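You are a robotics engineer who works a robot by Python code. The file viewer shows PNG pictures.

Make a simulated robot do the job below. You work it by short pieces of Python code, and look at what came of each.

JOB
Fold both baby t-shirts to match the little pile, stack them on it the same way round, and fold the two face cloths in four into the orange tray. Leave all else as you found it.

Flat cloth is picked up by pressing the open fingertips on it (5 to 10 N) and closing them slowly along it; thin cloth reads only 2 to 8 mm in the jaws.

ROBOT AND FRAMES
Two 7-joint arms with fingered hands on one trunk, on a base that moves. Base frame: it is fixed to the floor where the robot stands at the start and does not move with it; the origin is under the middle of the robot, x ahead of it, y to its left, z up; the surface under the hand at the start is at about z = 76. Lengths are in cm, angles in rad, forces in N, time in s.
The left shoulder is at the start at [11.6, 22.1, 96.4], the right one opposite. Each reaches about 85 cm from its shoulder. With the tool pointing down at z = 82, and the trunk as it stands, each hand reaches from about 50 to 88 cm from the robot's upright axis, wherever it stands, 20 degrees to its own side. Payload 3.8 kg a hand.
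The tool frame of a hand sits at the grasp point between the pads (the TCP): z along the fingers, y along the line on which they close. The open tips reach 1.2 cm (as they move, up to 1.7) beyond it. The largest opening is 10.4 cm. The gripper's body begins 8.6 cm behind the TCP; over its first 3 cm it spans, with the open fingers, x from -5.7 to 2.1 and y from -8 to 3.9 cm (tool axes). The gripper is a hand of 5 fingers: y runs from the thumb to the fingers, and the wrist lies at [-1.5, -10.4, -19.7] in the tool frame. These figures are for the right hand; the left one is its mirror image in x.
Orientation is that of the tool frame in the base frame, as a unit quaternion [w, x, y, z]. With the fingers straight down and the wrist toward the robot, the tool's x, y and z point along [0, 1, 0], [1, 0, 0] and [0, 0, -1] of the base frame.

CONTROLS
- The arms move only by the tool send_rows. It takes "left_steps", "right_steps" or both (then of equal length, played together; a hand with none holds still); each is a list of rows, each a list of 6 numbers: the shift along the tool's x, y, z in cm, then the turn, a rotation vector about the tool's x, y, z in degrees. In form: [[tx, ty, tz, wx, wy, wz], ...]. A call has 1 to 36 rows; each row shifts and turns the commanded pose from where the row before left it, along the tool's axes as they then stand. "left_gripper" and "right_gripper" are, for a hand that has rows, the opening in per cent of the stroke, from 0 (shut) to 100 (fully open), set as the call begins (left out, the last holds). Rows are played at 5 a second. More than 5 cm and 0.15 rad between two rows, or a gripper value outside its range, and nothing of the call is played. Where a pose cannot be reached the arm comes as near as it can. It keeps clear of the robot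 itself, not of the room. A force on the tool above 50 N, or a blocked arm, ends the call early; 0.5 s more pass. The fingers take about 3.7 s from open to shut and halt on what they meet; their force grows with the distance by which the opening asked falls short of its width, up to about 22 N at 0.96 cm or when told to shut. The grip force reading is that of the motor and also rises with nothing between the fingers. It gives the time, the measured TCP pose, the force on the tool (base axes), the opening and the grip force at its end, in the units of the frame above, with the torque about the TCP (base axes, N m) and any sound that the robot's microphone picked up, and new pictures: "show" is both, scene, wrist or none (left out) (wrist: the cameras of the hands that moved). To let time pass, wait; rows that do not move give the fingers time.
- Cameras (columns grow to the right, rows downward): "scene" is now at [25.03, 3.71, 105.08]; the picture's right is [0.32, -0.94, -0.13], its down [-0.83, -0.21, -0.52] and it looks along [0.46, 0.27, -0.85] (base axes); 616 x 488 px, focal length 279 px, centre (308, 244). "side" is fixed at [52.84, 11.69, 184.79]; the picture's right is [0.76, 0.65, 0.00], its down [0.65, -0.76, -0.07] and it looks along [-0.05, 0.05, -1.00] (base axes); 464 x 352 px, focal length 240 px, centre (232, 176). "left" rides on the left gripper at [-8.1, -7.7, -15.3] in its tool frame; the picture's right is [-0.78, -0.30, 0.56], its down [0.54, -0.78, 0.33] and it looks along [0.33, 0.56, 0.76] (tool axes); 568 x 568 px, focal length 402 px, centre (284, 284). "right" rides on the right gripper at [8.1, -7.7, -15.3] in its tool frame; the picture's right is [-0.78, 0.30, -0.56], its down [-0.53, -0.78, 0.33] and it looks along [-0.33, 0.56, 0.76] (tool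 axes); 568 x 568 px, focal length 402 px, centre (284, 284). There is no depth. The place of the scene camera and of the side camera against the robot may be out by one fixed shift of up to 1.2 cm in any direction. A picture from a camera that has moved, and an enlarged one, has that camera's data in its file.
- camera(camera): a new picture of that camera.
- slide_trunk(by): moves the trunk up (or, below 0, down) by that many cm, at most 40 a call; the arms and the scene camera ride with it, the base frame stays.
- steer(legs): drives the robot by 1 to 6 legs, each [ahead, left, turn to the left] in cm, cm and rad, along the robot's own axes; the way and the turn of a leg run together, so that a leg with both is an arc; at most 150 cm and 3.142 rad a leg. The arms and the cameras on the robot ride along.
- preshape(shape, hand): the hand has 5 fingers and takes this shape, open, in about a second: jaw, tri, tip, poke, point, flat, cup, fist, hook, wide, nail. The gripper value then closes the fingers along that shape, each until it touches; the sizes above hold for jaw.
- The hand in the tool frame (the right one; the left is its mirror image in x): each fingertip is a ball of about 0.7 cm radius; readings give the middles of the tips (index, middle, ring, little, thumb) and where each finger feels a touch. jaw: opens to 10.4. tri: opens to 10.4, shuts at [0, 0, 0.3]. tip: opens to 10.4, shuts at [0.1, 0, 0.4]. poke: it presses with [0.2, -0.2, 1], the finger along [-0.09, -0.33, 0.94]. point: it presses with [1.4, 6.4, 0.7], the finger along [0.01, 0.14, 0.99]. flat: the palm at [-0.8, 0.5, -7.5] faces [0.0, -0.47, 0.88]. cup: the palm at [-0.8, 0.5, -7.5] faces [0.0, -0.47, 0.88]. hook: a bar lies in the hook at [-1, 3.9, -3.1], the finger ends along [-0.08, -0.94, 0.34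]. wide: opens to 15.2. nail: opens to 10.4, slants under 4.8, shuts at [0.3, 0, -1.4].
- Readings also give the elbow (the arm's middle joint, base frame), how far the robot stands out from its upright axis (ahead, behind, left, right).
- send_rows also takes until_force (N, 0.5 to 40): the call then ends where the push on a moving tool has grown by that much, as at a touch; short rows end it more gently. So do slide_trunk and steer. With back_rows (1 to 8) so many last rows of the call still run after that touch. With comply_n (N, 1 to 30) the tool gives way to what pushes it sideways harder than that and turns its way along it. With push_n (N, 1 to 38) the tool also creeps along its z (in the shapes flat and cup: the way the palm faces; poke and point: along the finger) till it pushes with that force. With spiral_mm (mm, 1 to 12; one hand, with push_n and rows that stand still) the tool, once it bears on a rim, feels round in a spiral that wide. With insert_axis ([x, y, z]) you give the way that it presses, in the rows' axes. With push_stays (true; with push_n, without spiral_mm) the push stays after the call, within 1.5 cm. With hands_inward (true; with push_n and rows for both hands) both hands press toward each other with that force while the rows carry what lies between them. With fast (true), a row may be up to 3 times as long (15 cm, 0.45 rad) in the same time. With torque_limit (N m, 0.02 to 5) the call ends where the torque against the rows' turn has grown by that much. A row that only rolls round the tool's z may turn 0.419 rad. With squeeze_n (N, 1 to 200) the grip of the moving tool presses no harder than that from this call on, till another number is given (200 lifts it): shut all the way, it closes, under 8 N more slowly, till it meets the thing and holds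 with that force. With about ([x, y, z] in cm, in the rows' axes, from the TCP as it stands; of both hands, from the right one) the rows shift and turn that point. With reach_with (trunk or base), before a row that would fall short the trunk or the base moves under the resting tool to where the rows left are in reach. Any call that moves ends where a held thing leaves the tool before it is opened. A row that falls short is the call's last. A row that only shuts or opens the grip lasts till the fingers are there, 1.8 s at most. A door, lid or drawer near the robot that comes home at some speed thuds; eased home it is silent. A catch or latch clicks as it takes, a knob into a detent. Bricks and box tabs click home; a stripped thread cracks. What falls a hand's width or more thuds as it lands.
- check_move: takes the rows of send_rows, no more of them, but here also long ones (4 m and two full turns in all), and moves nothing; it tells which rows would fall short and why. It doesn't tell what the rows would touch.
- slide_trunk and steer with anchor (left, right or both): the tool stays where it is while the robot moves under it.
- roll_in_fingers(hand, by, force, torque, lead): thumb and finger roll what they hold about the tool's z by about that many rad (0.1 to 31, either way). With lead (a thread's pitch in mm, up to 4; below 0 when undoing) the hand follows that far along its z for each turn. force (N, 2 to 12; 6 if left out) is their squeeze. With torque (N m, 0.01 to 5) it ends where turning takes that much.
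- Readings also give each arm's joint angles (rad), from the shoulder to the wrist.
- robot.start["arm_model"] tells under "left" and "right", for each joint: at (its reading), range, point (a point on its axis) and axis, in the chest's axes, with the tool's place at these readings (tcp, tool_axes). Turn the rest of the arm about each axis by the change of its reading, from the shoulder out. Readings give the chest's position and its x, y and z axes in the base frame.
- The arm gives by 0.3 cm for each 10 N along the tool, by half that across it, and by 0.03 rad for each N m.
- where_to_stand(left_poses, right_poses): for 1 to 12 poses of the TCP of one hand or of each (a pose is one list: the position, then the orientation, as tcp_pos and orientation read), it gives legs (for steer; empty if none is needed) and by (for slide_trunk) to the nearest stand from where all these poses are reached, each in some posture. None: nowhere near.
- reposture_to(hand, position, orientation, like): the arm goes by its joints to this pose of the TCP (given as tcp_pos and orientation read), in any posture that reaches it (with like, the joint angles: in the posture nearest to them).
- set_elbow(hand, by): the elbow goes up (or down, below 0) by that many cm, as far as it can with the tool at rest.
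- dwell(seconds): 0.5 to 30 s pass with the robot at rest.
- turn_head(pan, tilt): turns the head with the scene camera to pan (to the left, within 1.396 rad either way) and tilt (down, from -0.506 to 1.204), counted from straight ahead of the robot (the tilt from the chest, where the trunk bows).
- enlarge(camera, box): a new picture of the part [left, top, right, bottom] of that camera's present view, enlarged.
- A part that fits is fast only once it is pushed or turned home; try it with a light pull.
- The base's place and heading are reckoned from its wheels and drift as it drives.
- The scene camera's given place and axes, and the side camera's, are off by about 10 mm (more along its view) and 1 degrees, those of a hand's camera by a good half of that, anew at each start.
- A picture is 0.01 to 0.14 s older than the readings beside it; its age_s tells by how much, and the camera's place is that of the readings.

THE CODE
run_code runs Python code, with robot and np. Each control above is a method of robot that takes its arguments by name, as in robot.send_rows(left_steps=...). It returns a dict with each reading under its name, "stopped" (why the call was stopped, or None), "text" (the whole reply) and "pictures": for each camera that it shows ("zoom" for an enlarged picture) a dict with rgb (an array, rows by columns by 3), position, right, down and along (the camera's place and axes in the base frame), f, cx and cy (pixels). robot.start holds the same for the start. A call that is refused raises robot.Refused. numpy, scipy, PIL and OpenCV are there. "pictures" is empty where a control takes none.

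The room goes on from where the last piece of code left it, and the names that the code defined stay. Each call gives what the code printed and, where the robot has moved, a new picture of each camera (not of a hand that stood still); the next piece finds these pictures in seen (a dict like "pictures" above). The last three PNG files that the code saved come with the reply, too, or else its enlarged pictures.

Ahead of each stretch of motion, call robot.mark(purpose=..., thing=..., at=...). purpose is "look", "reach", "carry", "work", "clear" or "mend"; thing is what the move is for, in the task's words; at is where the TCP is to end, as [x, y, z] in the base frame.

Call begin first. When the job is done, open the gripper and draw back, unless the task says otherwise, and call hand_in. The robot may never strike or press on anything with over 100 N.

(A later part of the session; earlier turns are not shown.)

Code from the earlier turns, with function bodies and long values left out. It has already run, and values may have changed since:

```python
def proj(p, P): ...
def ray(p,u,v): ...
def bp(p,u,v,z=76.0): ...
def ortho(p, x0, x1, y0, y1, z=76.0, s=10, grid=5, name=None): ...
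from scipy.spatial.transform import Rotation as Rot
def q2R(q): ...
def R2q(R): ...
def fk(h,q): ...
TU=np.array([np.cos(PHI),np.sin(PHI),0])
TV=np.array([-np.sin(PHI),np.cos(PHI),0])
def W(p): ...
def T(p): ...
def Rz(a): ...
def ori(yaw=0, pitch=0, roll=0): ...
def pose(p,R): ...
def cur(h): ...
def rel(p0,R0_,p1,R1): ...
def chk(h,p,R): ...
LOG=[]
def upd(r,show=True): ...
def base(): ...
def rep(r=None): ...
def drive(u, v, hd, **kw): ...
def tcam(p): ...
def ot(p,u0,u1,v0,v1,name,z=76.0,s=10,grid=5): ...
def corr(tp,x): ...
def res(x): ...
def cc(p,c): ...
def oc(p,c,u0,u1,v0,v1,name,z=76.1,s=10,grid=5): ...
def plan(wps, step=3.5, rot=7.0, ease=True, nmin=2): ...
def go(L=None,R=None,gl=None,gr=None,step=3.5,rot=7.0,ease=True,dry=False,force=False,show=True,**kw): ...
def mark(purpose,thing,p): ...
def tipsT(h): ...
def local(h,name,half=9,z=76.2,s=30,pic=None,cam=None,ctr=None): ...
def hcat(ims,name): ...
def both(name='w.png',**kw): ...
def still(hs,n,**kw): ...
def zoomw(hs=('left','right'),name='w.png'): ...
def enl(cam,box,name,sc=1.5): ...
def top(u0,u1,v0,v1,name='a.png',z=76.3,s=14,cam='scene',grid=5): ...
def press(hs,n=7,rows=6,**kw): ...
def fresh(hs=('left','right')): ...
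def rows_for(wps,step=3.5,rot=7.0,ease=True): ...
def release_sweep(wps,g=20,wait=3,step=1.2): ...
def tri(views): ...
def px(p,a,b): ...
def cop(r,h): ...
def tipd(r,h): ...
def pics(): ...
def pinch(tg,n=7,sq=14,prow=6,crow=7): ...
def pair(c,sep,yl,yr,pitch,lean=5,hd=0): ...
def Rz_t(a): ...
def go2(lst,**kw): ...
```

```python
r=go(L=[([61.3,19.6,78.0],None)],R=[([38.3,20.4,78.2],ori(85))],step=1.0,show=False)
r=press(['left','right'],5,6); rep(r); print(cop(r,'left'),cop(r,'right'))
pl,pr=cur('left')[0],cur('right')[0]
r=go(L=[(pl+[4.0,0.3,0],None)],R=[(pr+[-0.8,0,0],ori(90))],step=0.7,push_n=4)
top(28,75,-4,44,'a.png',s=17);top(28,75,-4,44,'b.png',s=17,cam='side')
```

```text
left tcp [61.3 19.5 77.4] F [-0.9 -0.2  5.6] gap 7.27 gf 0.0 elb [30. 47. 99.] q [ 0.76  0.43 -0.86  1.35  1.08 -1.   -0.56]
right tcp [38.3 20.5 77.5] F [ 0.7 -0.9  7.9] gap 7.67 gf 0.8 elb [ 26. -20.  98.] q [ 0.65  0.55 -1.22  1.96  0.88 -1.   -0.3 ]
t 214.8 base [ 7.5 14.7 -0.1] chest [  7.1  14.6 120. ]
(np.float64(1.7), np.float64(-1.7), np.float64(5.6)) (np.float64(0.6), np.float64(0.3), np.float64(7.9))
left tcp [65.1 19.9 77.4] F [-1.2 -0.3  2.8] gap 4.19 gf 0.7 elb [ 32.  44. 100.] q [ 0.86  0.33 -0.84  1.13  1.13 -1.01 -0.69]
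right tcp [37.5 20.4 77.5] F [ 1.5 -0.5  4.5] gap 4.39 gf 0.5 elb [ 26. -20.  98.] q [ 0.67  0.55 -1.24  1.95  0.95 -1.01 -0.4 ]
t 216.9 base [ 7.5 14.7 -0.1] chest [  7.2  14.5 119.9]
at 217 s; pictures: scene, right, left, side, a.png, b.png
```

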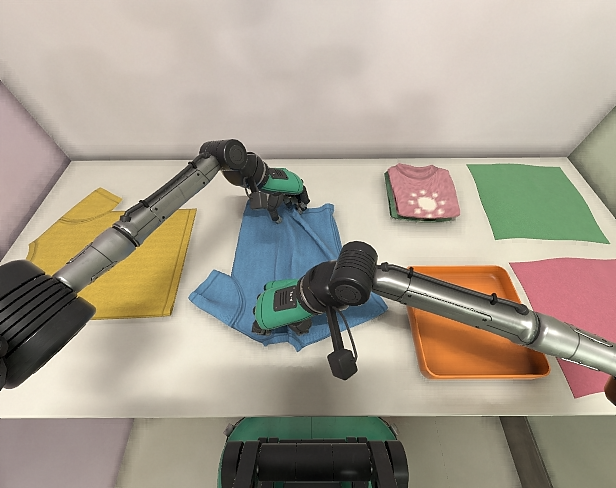

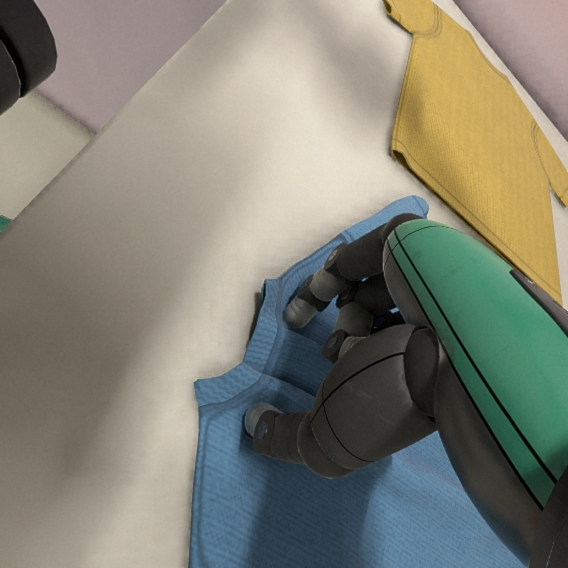

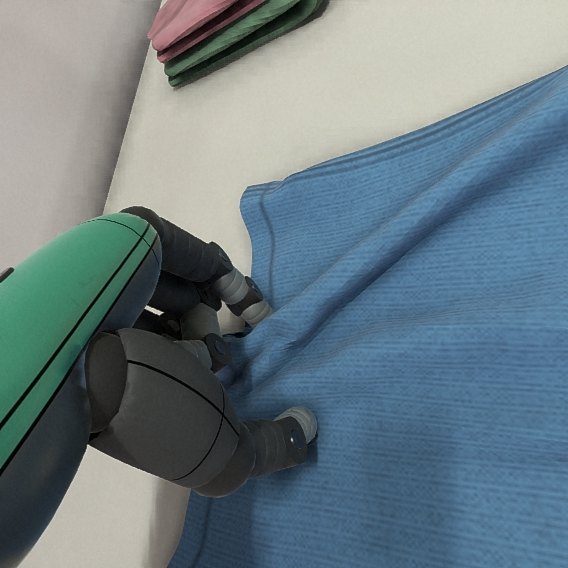

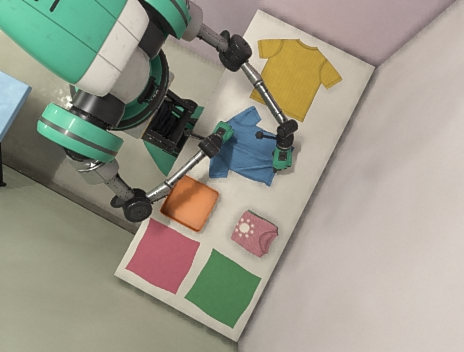

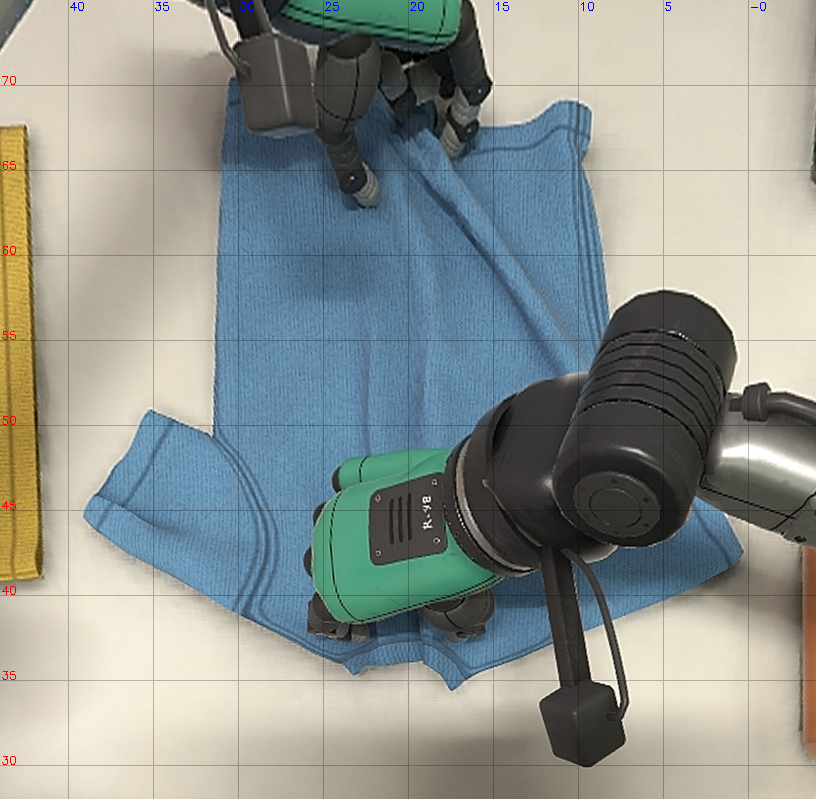

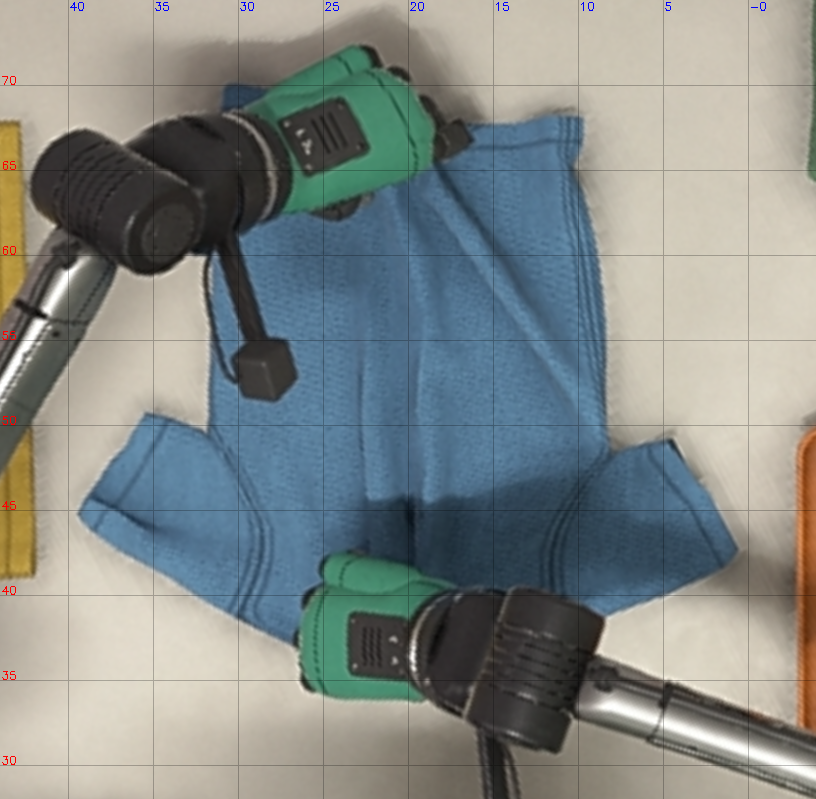

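```python
print(LOG[-1]['text'][:600])
r=still(['left','right'],9,push_n=4,left_gripper=92,right_gripper=72); rep(r)
top(28,75,-4,44,'a.png',s=17);top(28,75,-4,44,'b.png',s=17,cam='side')
```

```text
t: 216.9
left_tcp_pos: [59.23, 33.61, 77.4]
left_orientation: [-0.001, 0.938, 0.347, 0.0]
left_ft_force: [-1.1, -0.6, 2.8]
left_moment: [0.05, -0.03, 0.02]
left_finger_gap: 4.19
left_grasp_force: 0.7
left_shape: tip
left_fingertips: [[0.03, 2.43, 0.29], [0.91, -0.42, -5.0], [2.44, -0.67, -5.81], [3.76, -0.76, -6.38], [-0.15, -2.91, 0.23]]
left_joint angles: [0.855, 0.333, -0.84, 1.126, 1.131, -1.007, -0.688]
left_elbow: [21.81, 50.08, 100.5]
right_tcp_pos: [32.17, 28.13, 77.52]
right_orientation: [0.003, -0.112, 0.994, -0.001]
right_ft_force: [1.6, -0.2, 4.5]
right_moment: [-0.02, 0.03, 0.03]

left tcp [65.1 19.9 77.4] F [-0.3 -0.5  3. ] gap 9.13 gf 0.5 elb [ 32.  44. 100.] q [ 0.86  0.33 -0.84  1.12  1.13 -1.01 -0.69]
right tcp [37.5 20.4 77.5] F [-0.  -0.1  4.2] gap 7.25 gf 0.1 elb [ 26. -20.  98.] q [ 0.66  0.55 -1.24  1.96  0.95 -1.01 -0.4 ]
t 219.8 base [ 7.5 14.7 -0.1] chest [  7.2  14.5 119.9]
at 220 s; pictures: scene, right, left, side, a.png, b.png
```

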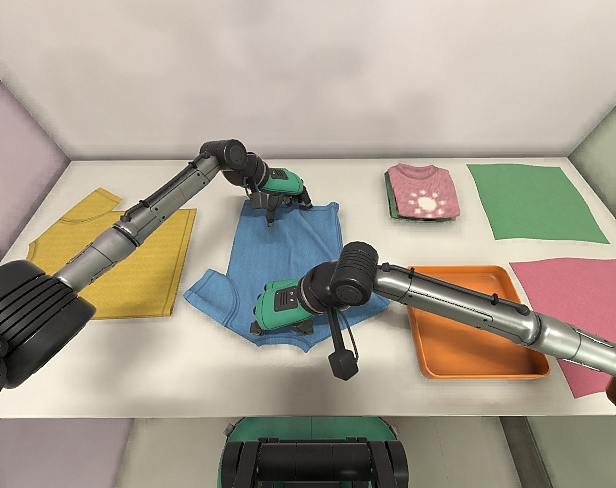

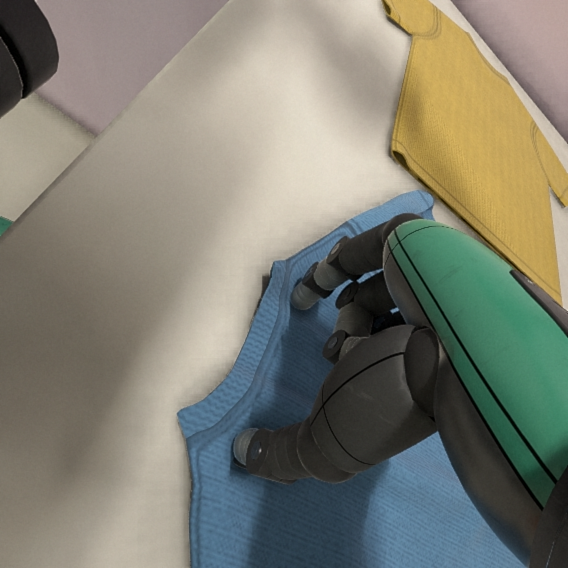

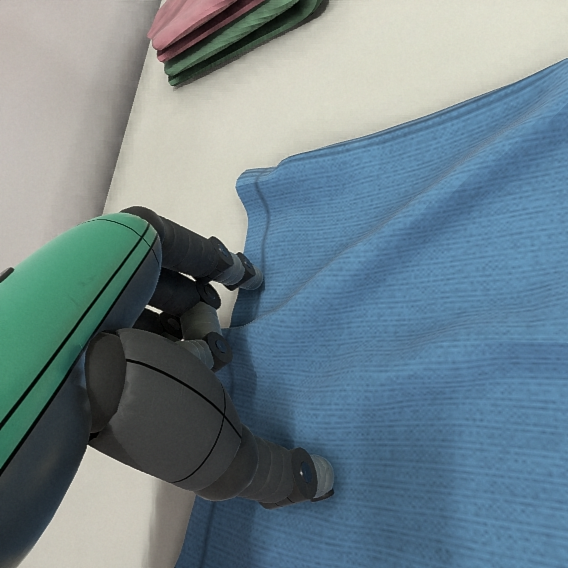

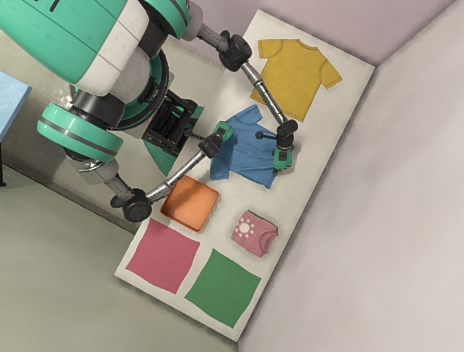

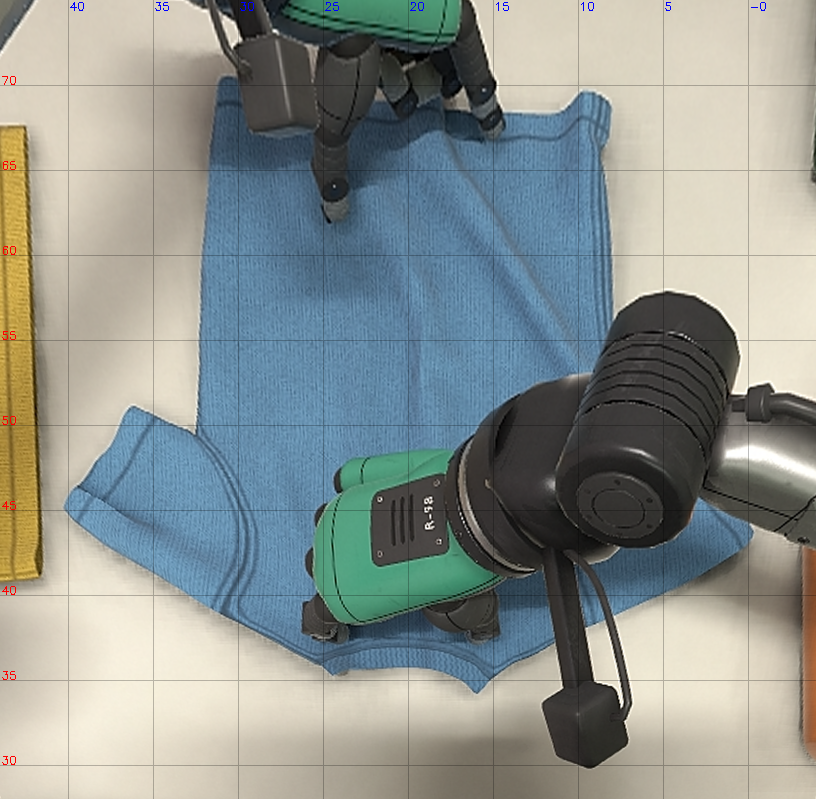

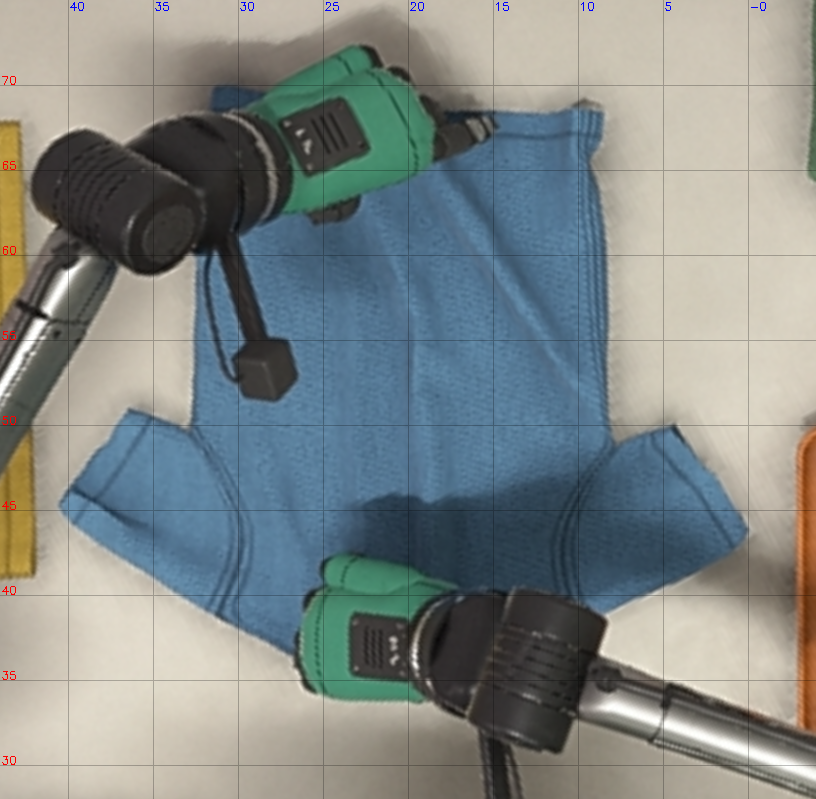

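```python
mark('mend','blue baby t-shirt (smooth it sideways)',[58.7,32,77.5])
r=go(L=[([65,20,82],None),([61,28,84],ori(-25,0,-10)),([58.8,30.5,81.5],ori(-3,0,-12)),([58.8,30.5,78.1],None)],
     R=[([37.5,20,82.5],None),([47,9,85],ori(40,0,10)),([58.3,10.4,81.5],ori(0,0,12)),([58.3,10.4,78.1],None)],gl=100,gr=100,step=3,show=False)
if r:
    r=press(['left','right'],4,6); rep(r); print(cop(r,'left'),cop(r,'right'))
    pl,pr=cur('left')[0],cur('right')[0]
    r=go(L=[(pl+[0,1.9,0],None)],R=[(pr+[0,-1.7,0],None)],step=0.6,push_n=3.5,gl=100,gr=100)
top(28,75,-4,44,'a.png',s=17);top(28,75,-4,44,'b.png',s=17,cam='side')
```

```text
left tcp [58.8 30.3 77.2] F [0.2 0.2 2.9] gap 9.02 gf 0.1 elb [20. 53. 97.] q [ 0.38  0.66 -0.61  1.76  0.49 -0.96  0.67]
right tcp [58.3 10.5 77.2] F [-0.4 -0.5  2.9] gap 9.76 gf 0.0 elb [ 25. -18.  96.] q [ 0.55  0.46 -0.88  1.7   0.25 -1.09  1.  ]
t 225.8 base [ 7.5 14.7 -0.1] chest [  7.1  14.6 120. ]
(np.float64(2.3), np.float64(-4.2), np.float64(2.9)) (np.float64(-0.0), np.float64(1.4), np.float64(2.9))
left tcp [58.9 32.1 77.3] F [-0.1 -2.5  6.9] gap 8.86 gf 0.0 elb [20. 54. 98.] q [ 0.36  0.7  -0.59  1.76  0.53 -0.93  0.64]
right tcp [58.3  9.  77.2] F [0.7 1.6 6. ] gap 8.75 gf 0.0 elb [ 24. -20.  96.] q [ 0.53  0.5  -0.87  1.72  0.27 -1.07  0.99]
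t 227.7 base [ 7.5 14.7 -0.1] chest [  7.1  14.6 120. ]
at 229 s; pictures: scene, right, left, side, a.png, b.png
```

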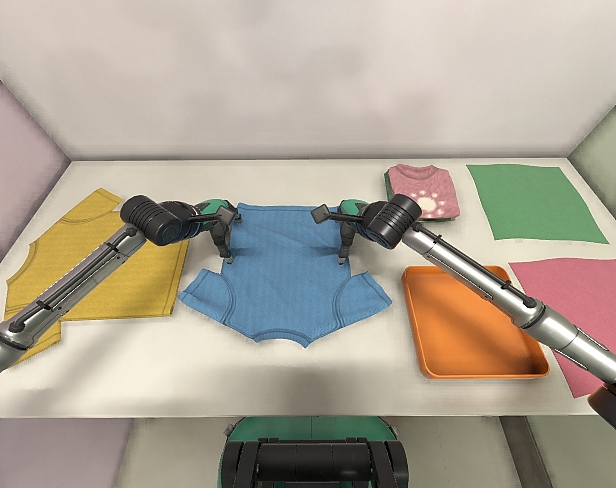

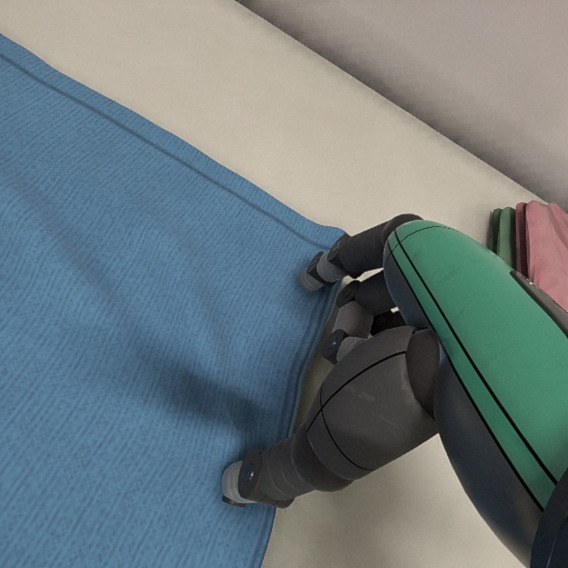

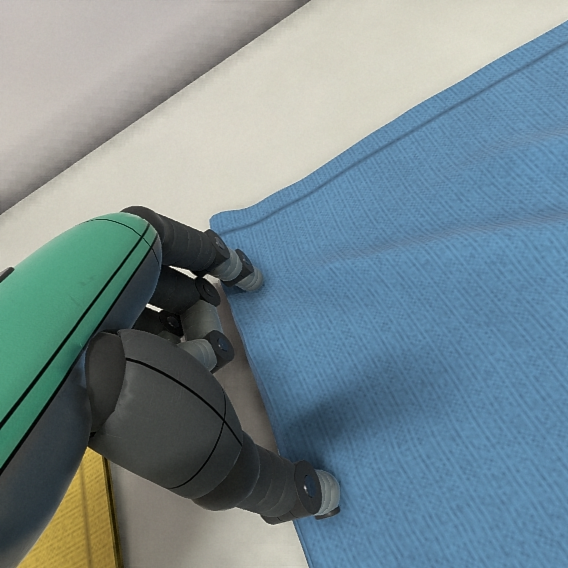

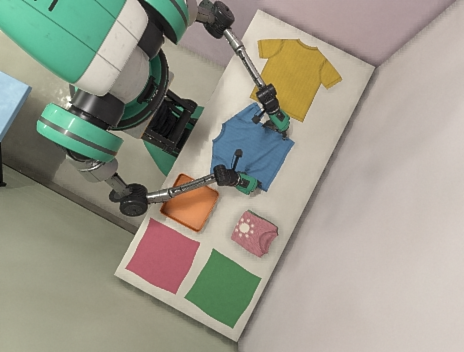

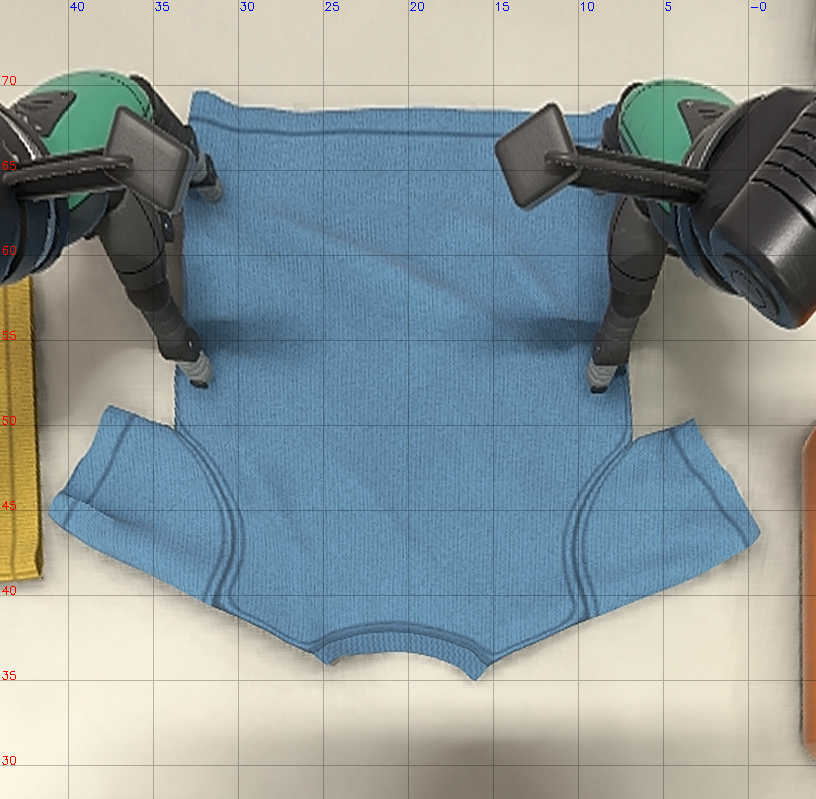

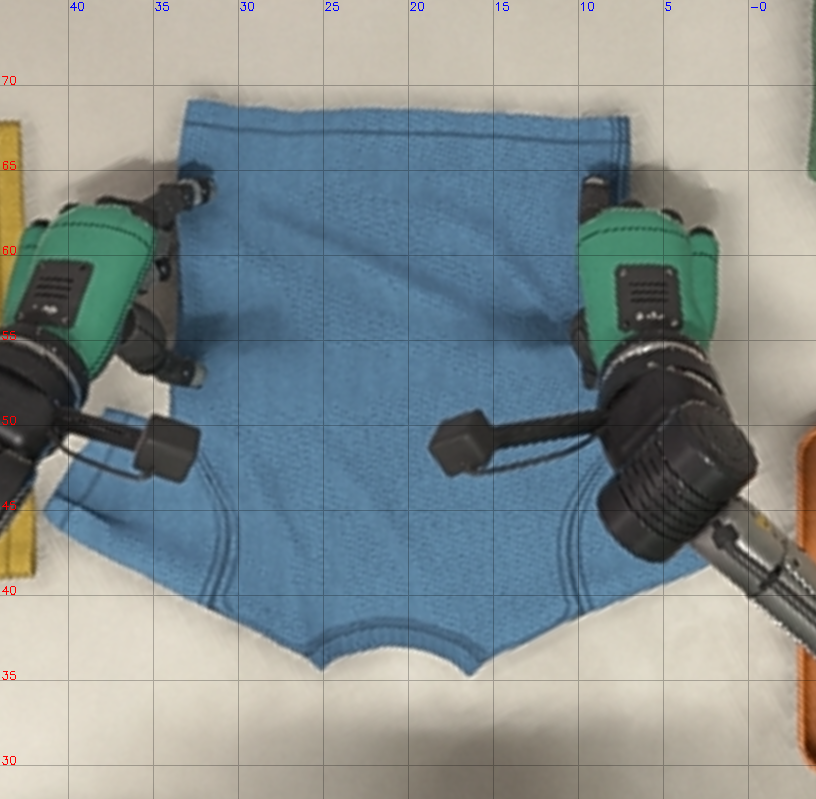

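```python
mark('reach','blue baby t-shirt (right sleeve and hem corner)',[45.2,1.6,78])
Lw=[([59,32,81.5],None),([63,21,86],ori(-14,0,0)),([65.7,10,84],ori(-18,0,12)),([65.7,8.0,80.5],ori(-18,0,16))]
Rw=[([58,9,81.5],None),([51,3.5,86],ori(16,0,12)),([45.5,1.7,84],ori(28,0,10)),([45.2,1.6,80.5],ori(30,0,10))]
r=go(L=Lw,R=Rw,gl=21,gr=21,step=2.2)
if r: fresh(); both(z=76.5)
```

```text
left tcp [65.8  8.1 80. ] F [-0.3 -0.3  0.4] gap 1.94 gf 0.0 elb [ 34.  33. 102.] q [ 0.94 -0.04 -1.11  1.08  0.13 -1.22  0.64]
right tcp [45.2  1.5 80.3] F [ 0.3 -0.3 -0.5] gap 2.14 gf 0.0 elb [ 17. -32. 104.] q [ 0.31  1.06 -0.78  2.18  0.74 -0.83  0.49]
t 232.8 base [ 7.5 14.7 -0.1] chest [  7.2  14.6 120. ]
at 233 s; pictures: scene, right, left, side, w.png
```

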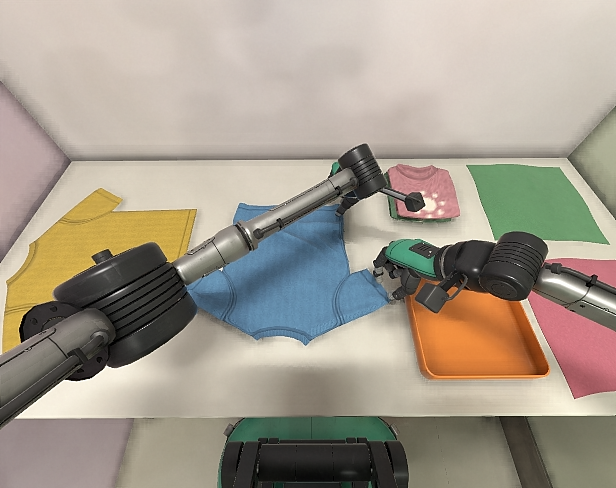

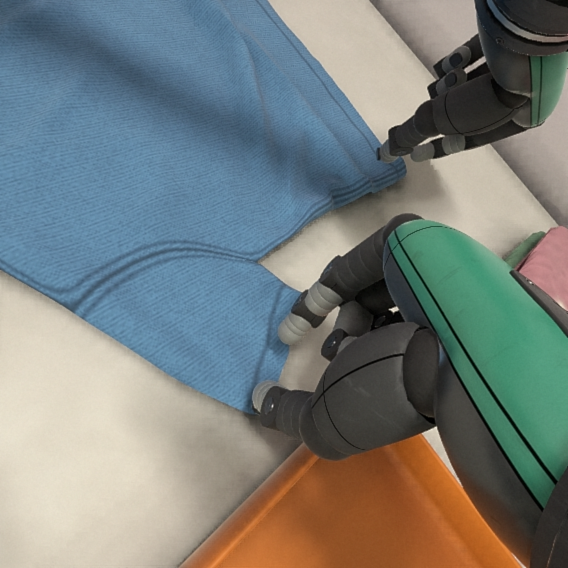

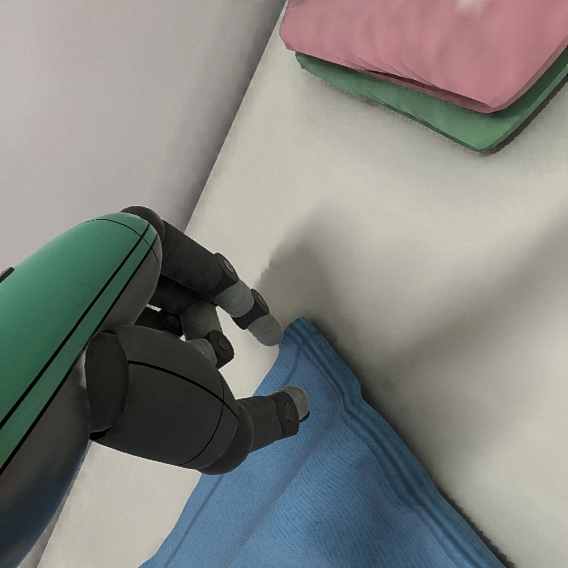

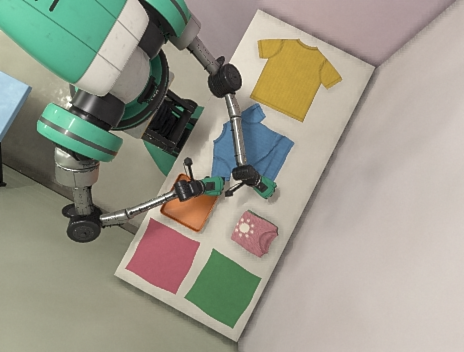

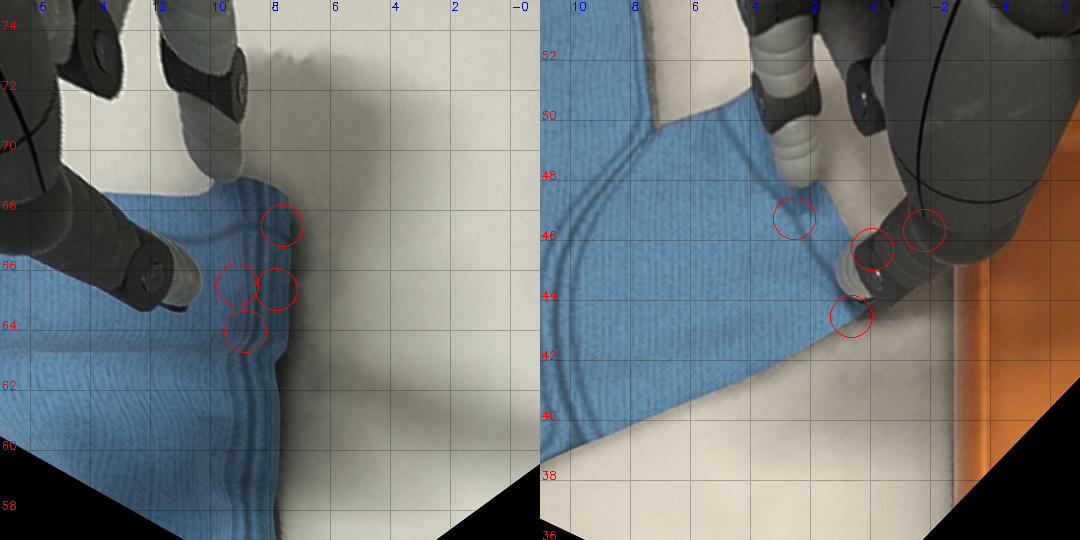

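```python
r=pinch({'left':[65.7,8.6,78.0],'right':[45.8,1.9,78.0]},n=6)
if r:
    mark('work','blue baby t-shirt (fold the right side in)',[45.8,21,79])
    r=go(L=[([65.8,8.9,79.3],ori(-18,0,10))],R=[([45.8,3.5,82],ori(30,0,8))],step=1.5,show=False)
    zoomw(); top(28,75,-4,44,'a.png',s=17)
```

```text
left pressed at [65.7  8.8 77.4] cop [1.6, 1.0, 4.5]
right pressed at [45.8  2.1 77.4] cop [0.5, 0.4, 7.3]
left shut d [1.43 6.47] gap 0.0 gf 14.1 z 77.44
right shut d [1.28 6.3 ] gap 0.0 gf 13.8 z 77.39
at 241 s; pictures: scene, right, left, side, w.png, a.png
```

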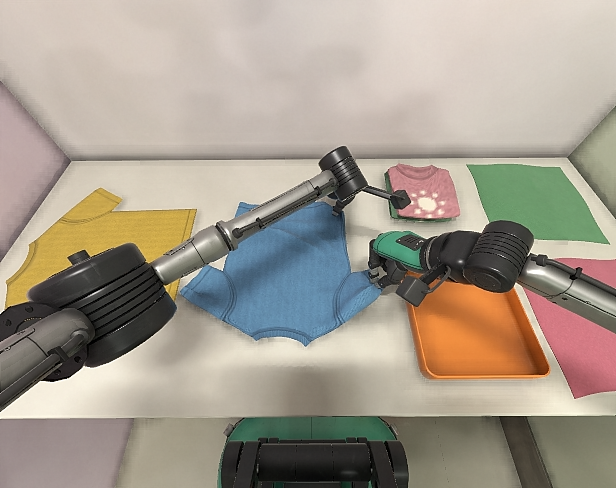

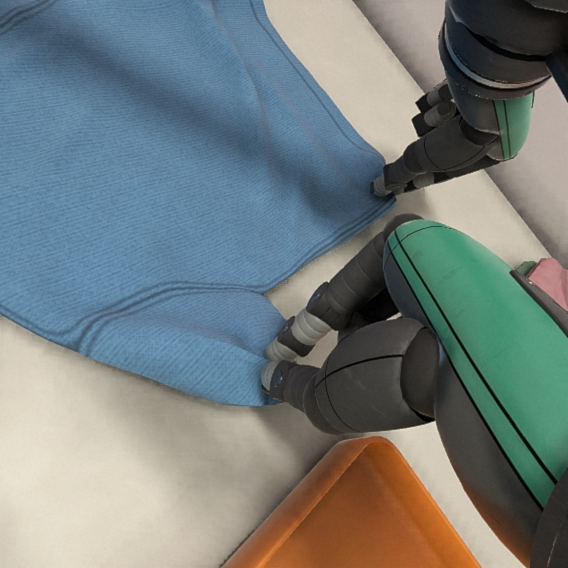

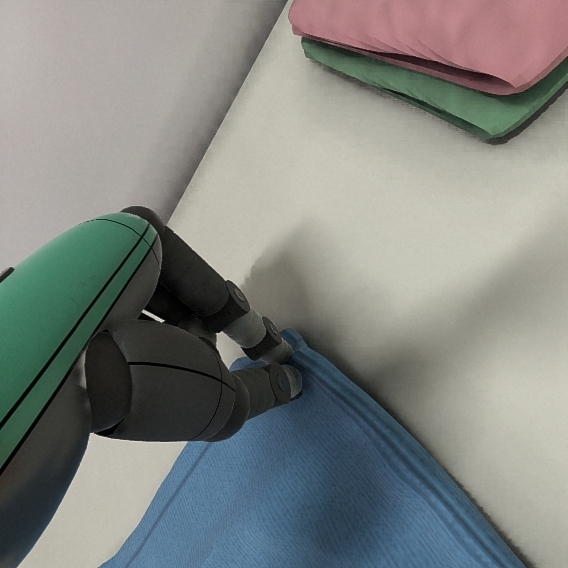

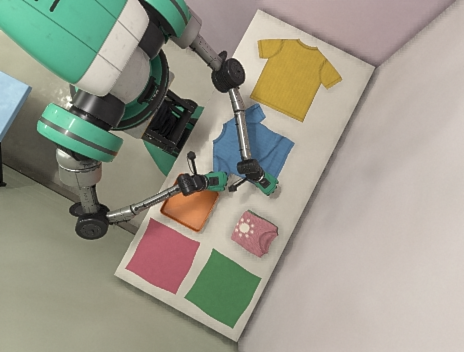

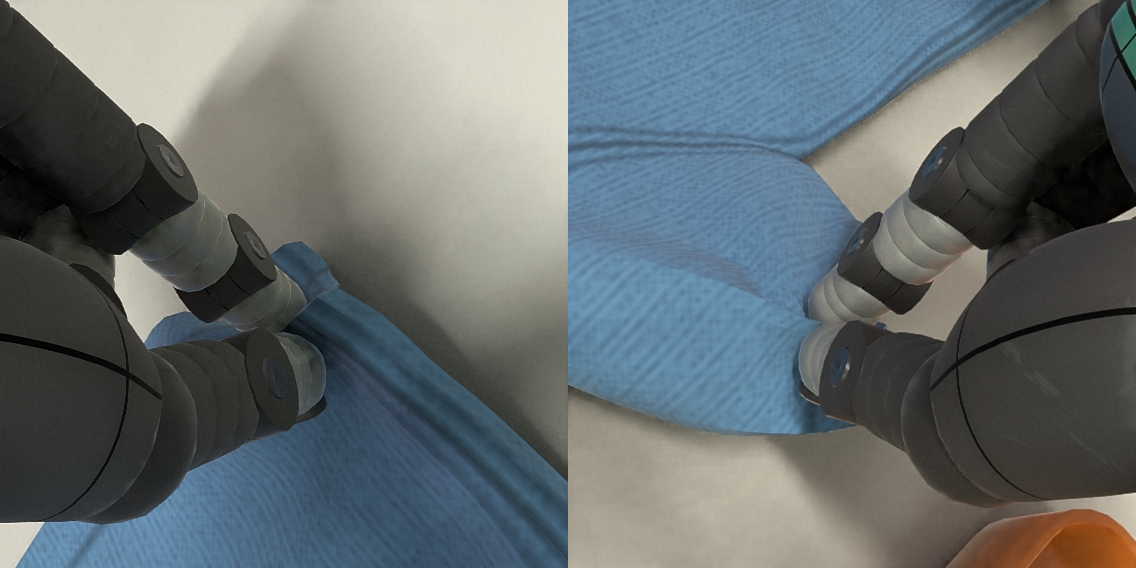

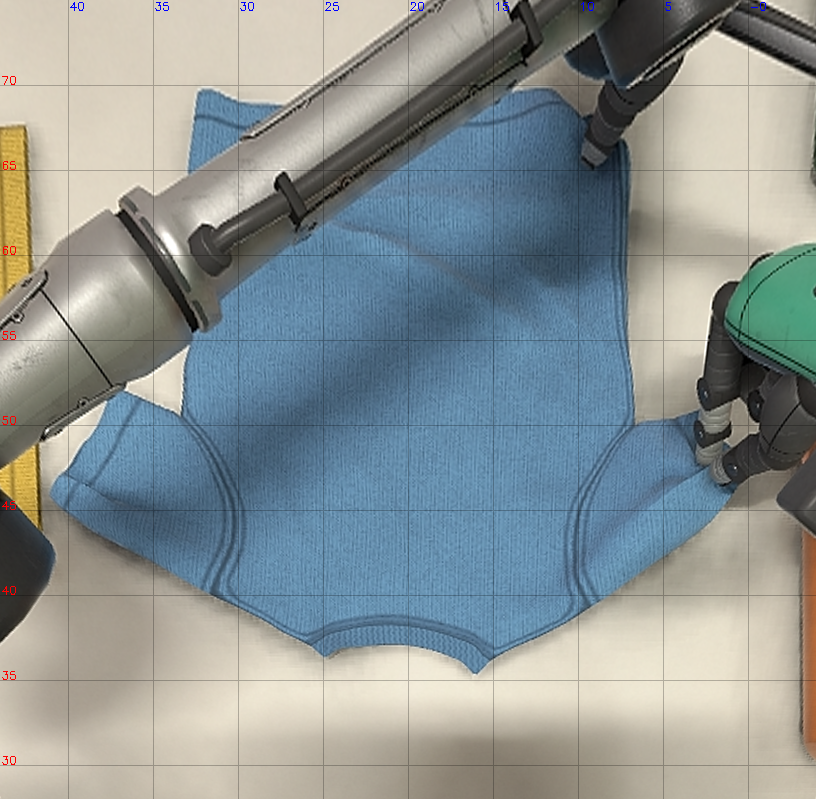

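```python
def Ru(a): return Rot.from_rotvec(TU*np.radians(a)).as_matrix()
def Rv(a): return Rot.from_rotvec(TV*np.radians(a)).as_matrix()
RL,RR=cur('left')[1],cur('right')[1]
r=go(L=[([65.9,10.3,80.8],Ru(-12)@RL),([66,12.5,81.2],Ru(-28)@RL),([66,14.3,80.3],Ru(-44)@RL),([66,15.3,78.9],Ru(-54)@RL)],
     R=[([45.8,7.5,85.8],Ru(-10)@RR),([45.7,13,87],Ru(-24)@RR),([45.6,18.5,84],Ru(-38)@RR),([45.5,21.3,79.3],Ru(-46)@RR)],step=1.8)
top(28,75,-4,44,'a.png',s=17);top(28,75,-4,44,'b.png',s=17,cam='side')
```

```text
left tcp [66.  15.4 78.8] F [-0.4 -0.4  1.1] gap 0.0 gf 14.2 elb [27. 47. 98.] q [ 0.66  0.45 -0.88  1.25  1.47 -0.35 -0.03]
right tcp [45.5 21.3 79.3] F [ 0.7 -1.2 -0.7] gap 0.0 gf 14.2 elb [32. -3. 99.] q [ 0.87 -0.05 -1.42  1.46  0.21 -1.85  0.65]
t 245.1 base [ 7.5 14.7 -0.1] chest [  7.2  14.6 120. ]
at 246 s; pictures: scene, right, left, side, a.png, b.png
```

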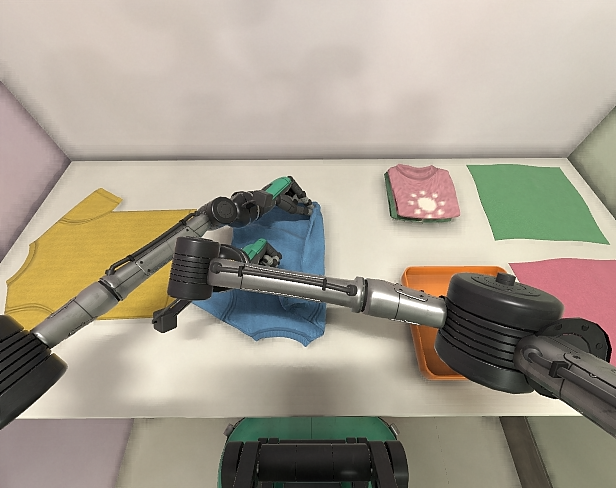

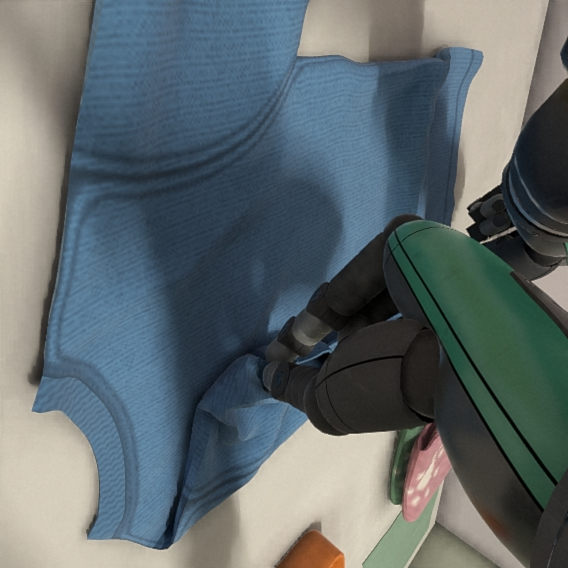

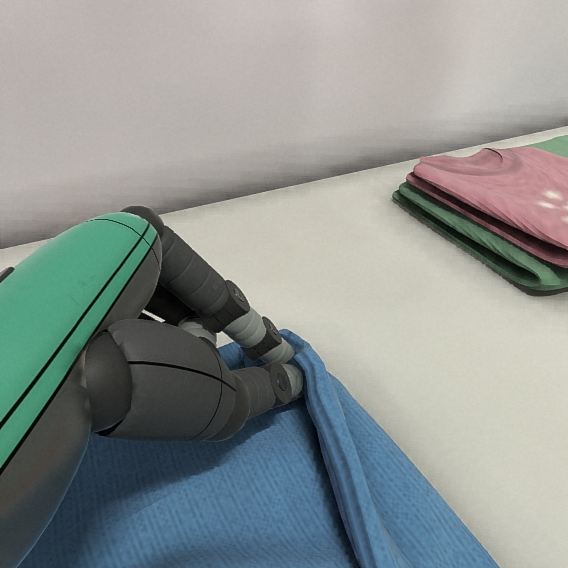

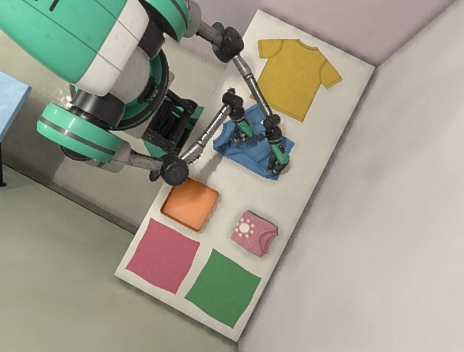

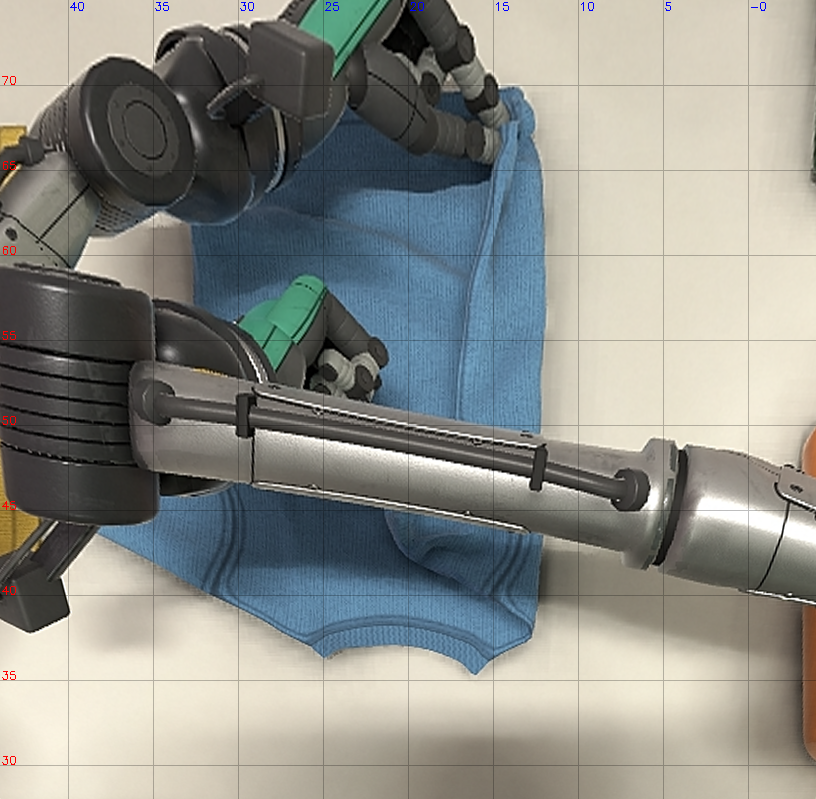

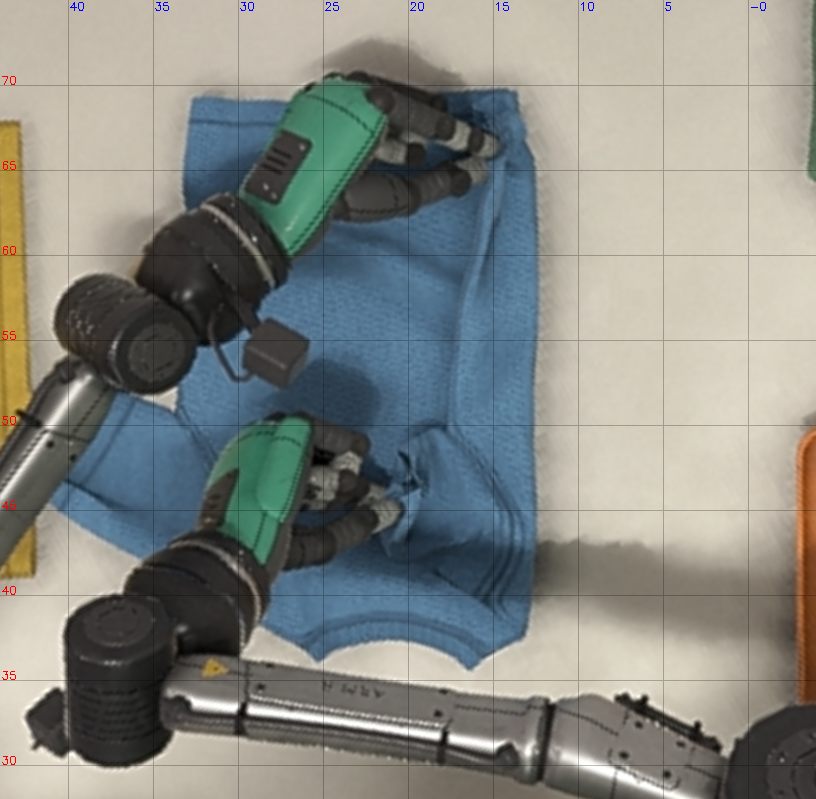

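```python
pl,pr=cur('left')[0],cur('right')[0]
r=go(L=[(pl+[0,1.3,-0.2],Ru(-6)@cur('left')[1])],R=[(pr+[-0.2,1.6,-0.5],None)],step=0.6,show=False)
pl,pr=cur('left')[0],cur('right')[0]
mark('clear','blue baby t-shirt (let go of the right side)',pr+[0,6,6])
r=release_sweep({'left':[(pl+[0,2.5,0.6],None),(pl+[0,7,4.5],None)],'right':[(pr+[0,3,0.6],None),(pr+[0,6,5],Ru(15)@cur('right')[1])]},g=21,wait=3,step=1.8)
top(28,75,-4,44,'a.png',s=17);top(28,75,-4,44,'b.png',s=17,cam='side')
```

```text
left tcp [66.1 23.7 83.1] F [ 0.  -0.3  0.8] gap 2.25 gf 0.1 elb [25. 52. 98.] q [ 0.57  0.59 -0.68  1.32  1.82 -0.51 -0.3 ]
right tcp [45.4 28.9 83.9] F [ 0.5 -0.9 -0.8] gap 2.36 gf 0.0 elb [ 36.  -2. 105.] q [ 1.12 -0.1  -1.53  1.49  0.55 -1.68  0.92]
t 250.4 base [ 7.5 14.7 -0.1] chest [  7.2  14.6 120.1]
at 250 s; pictures: scene, right, left, side, a.png, b.png
```

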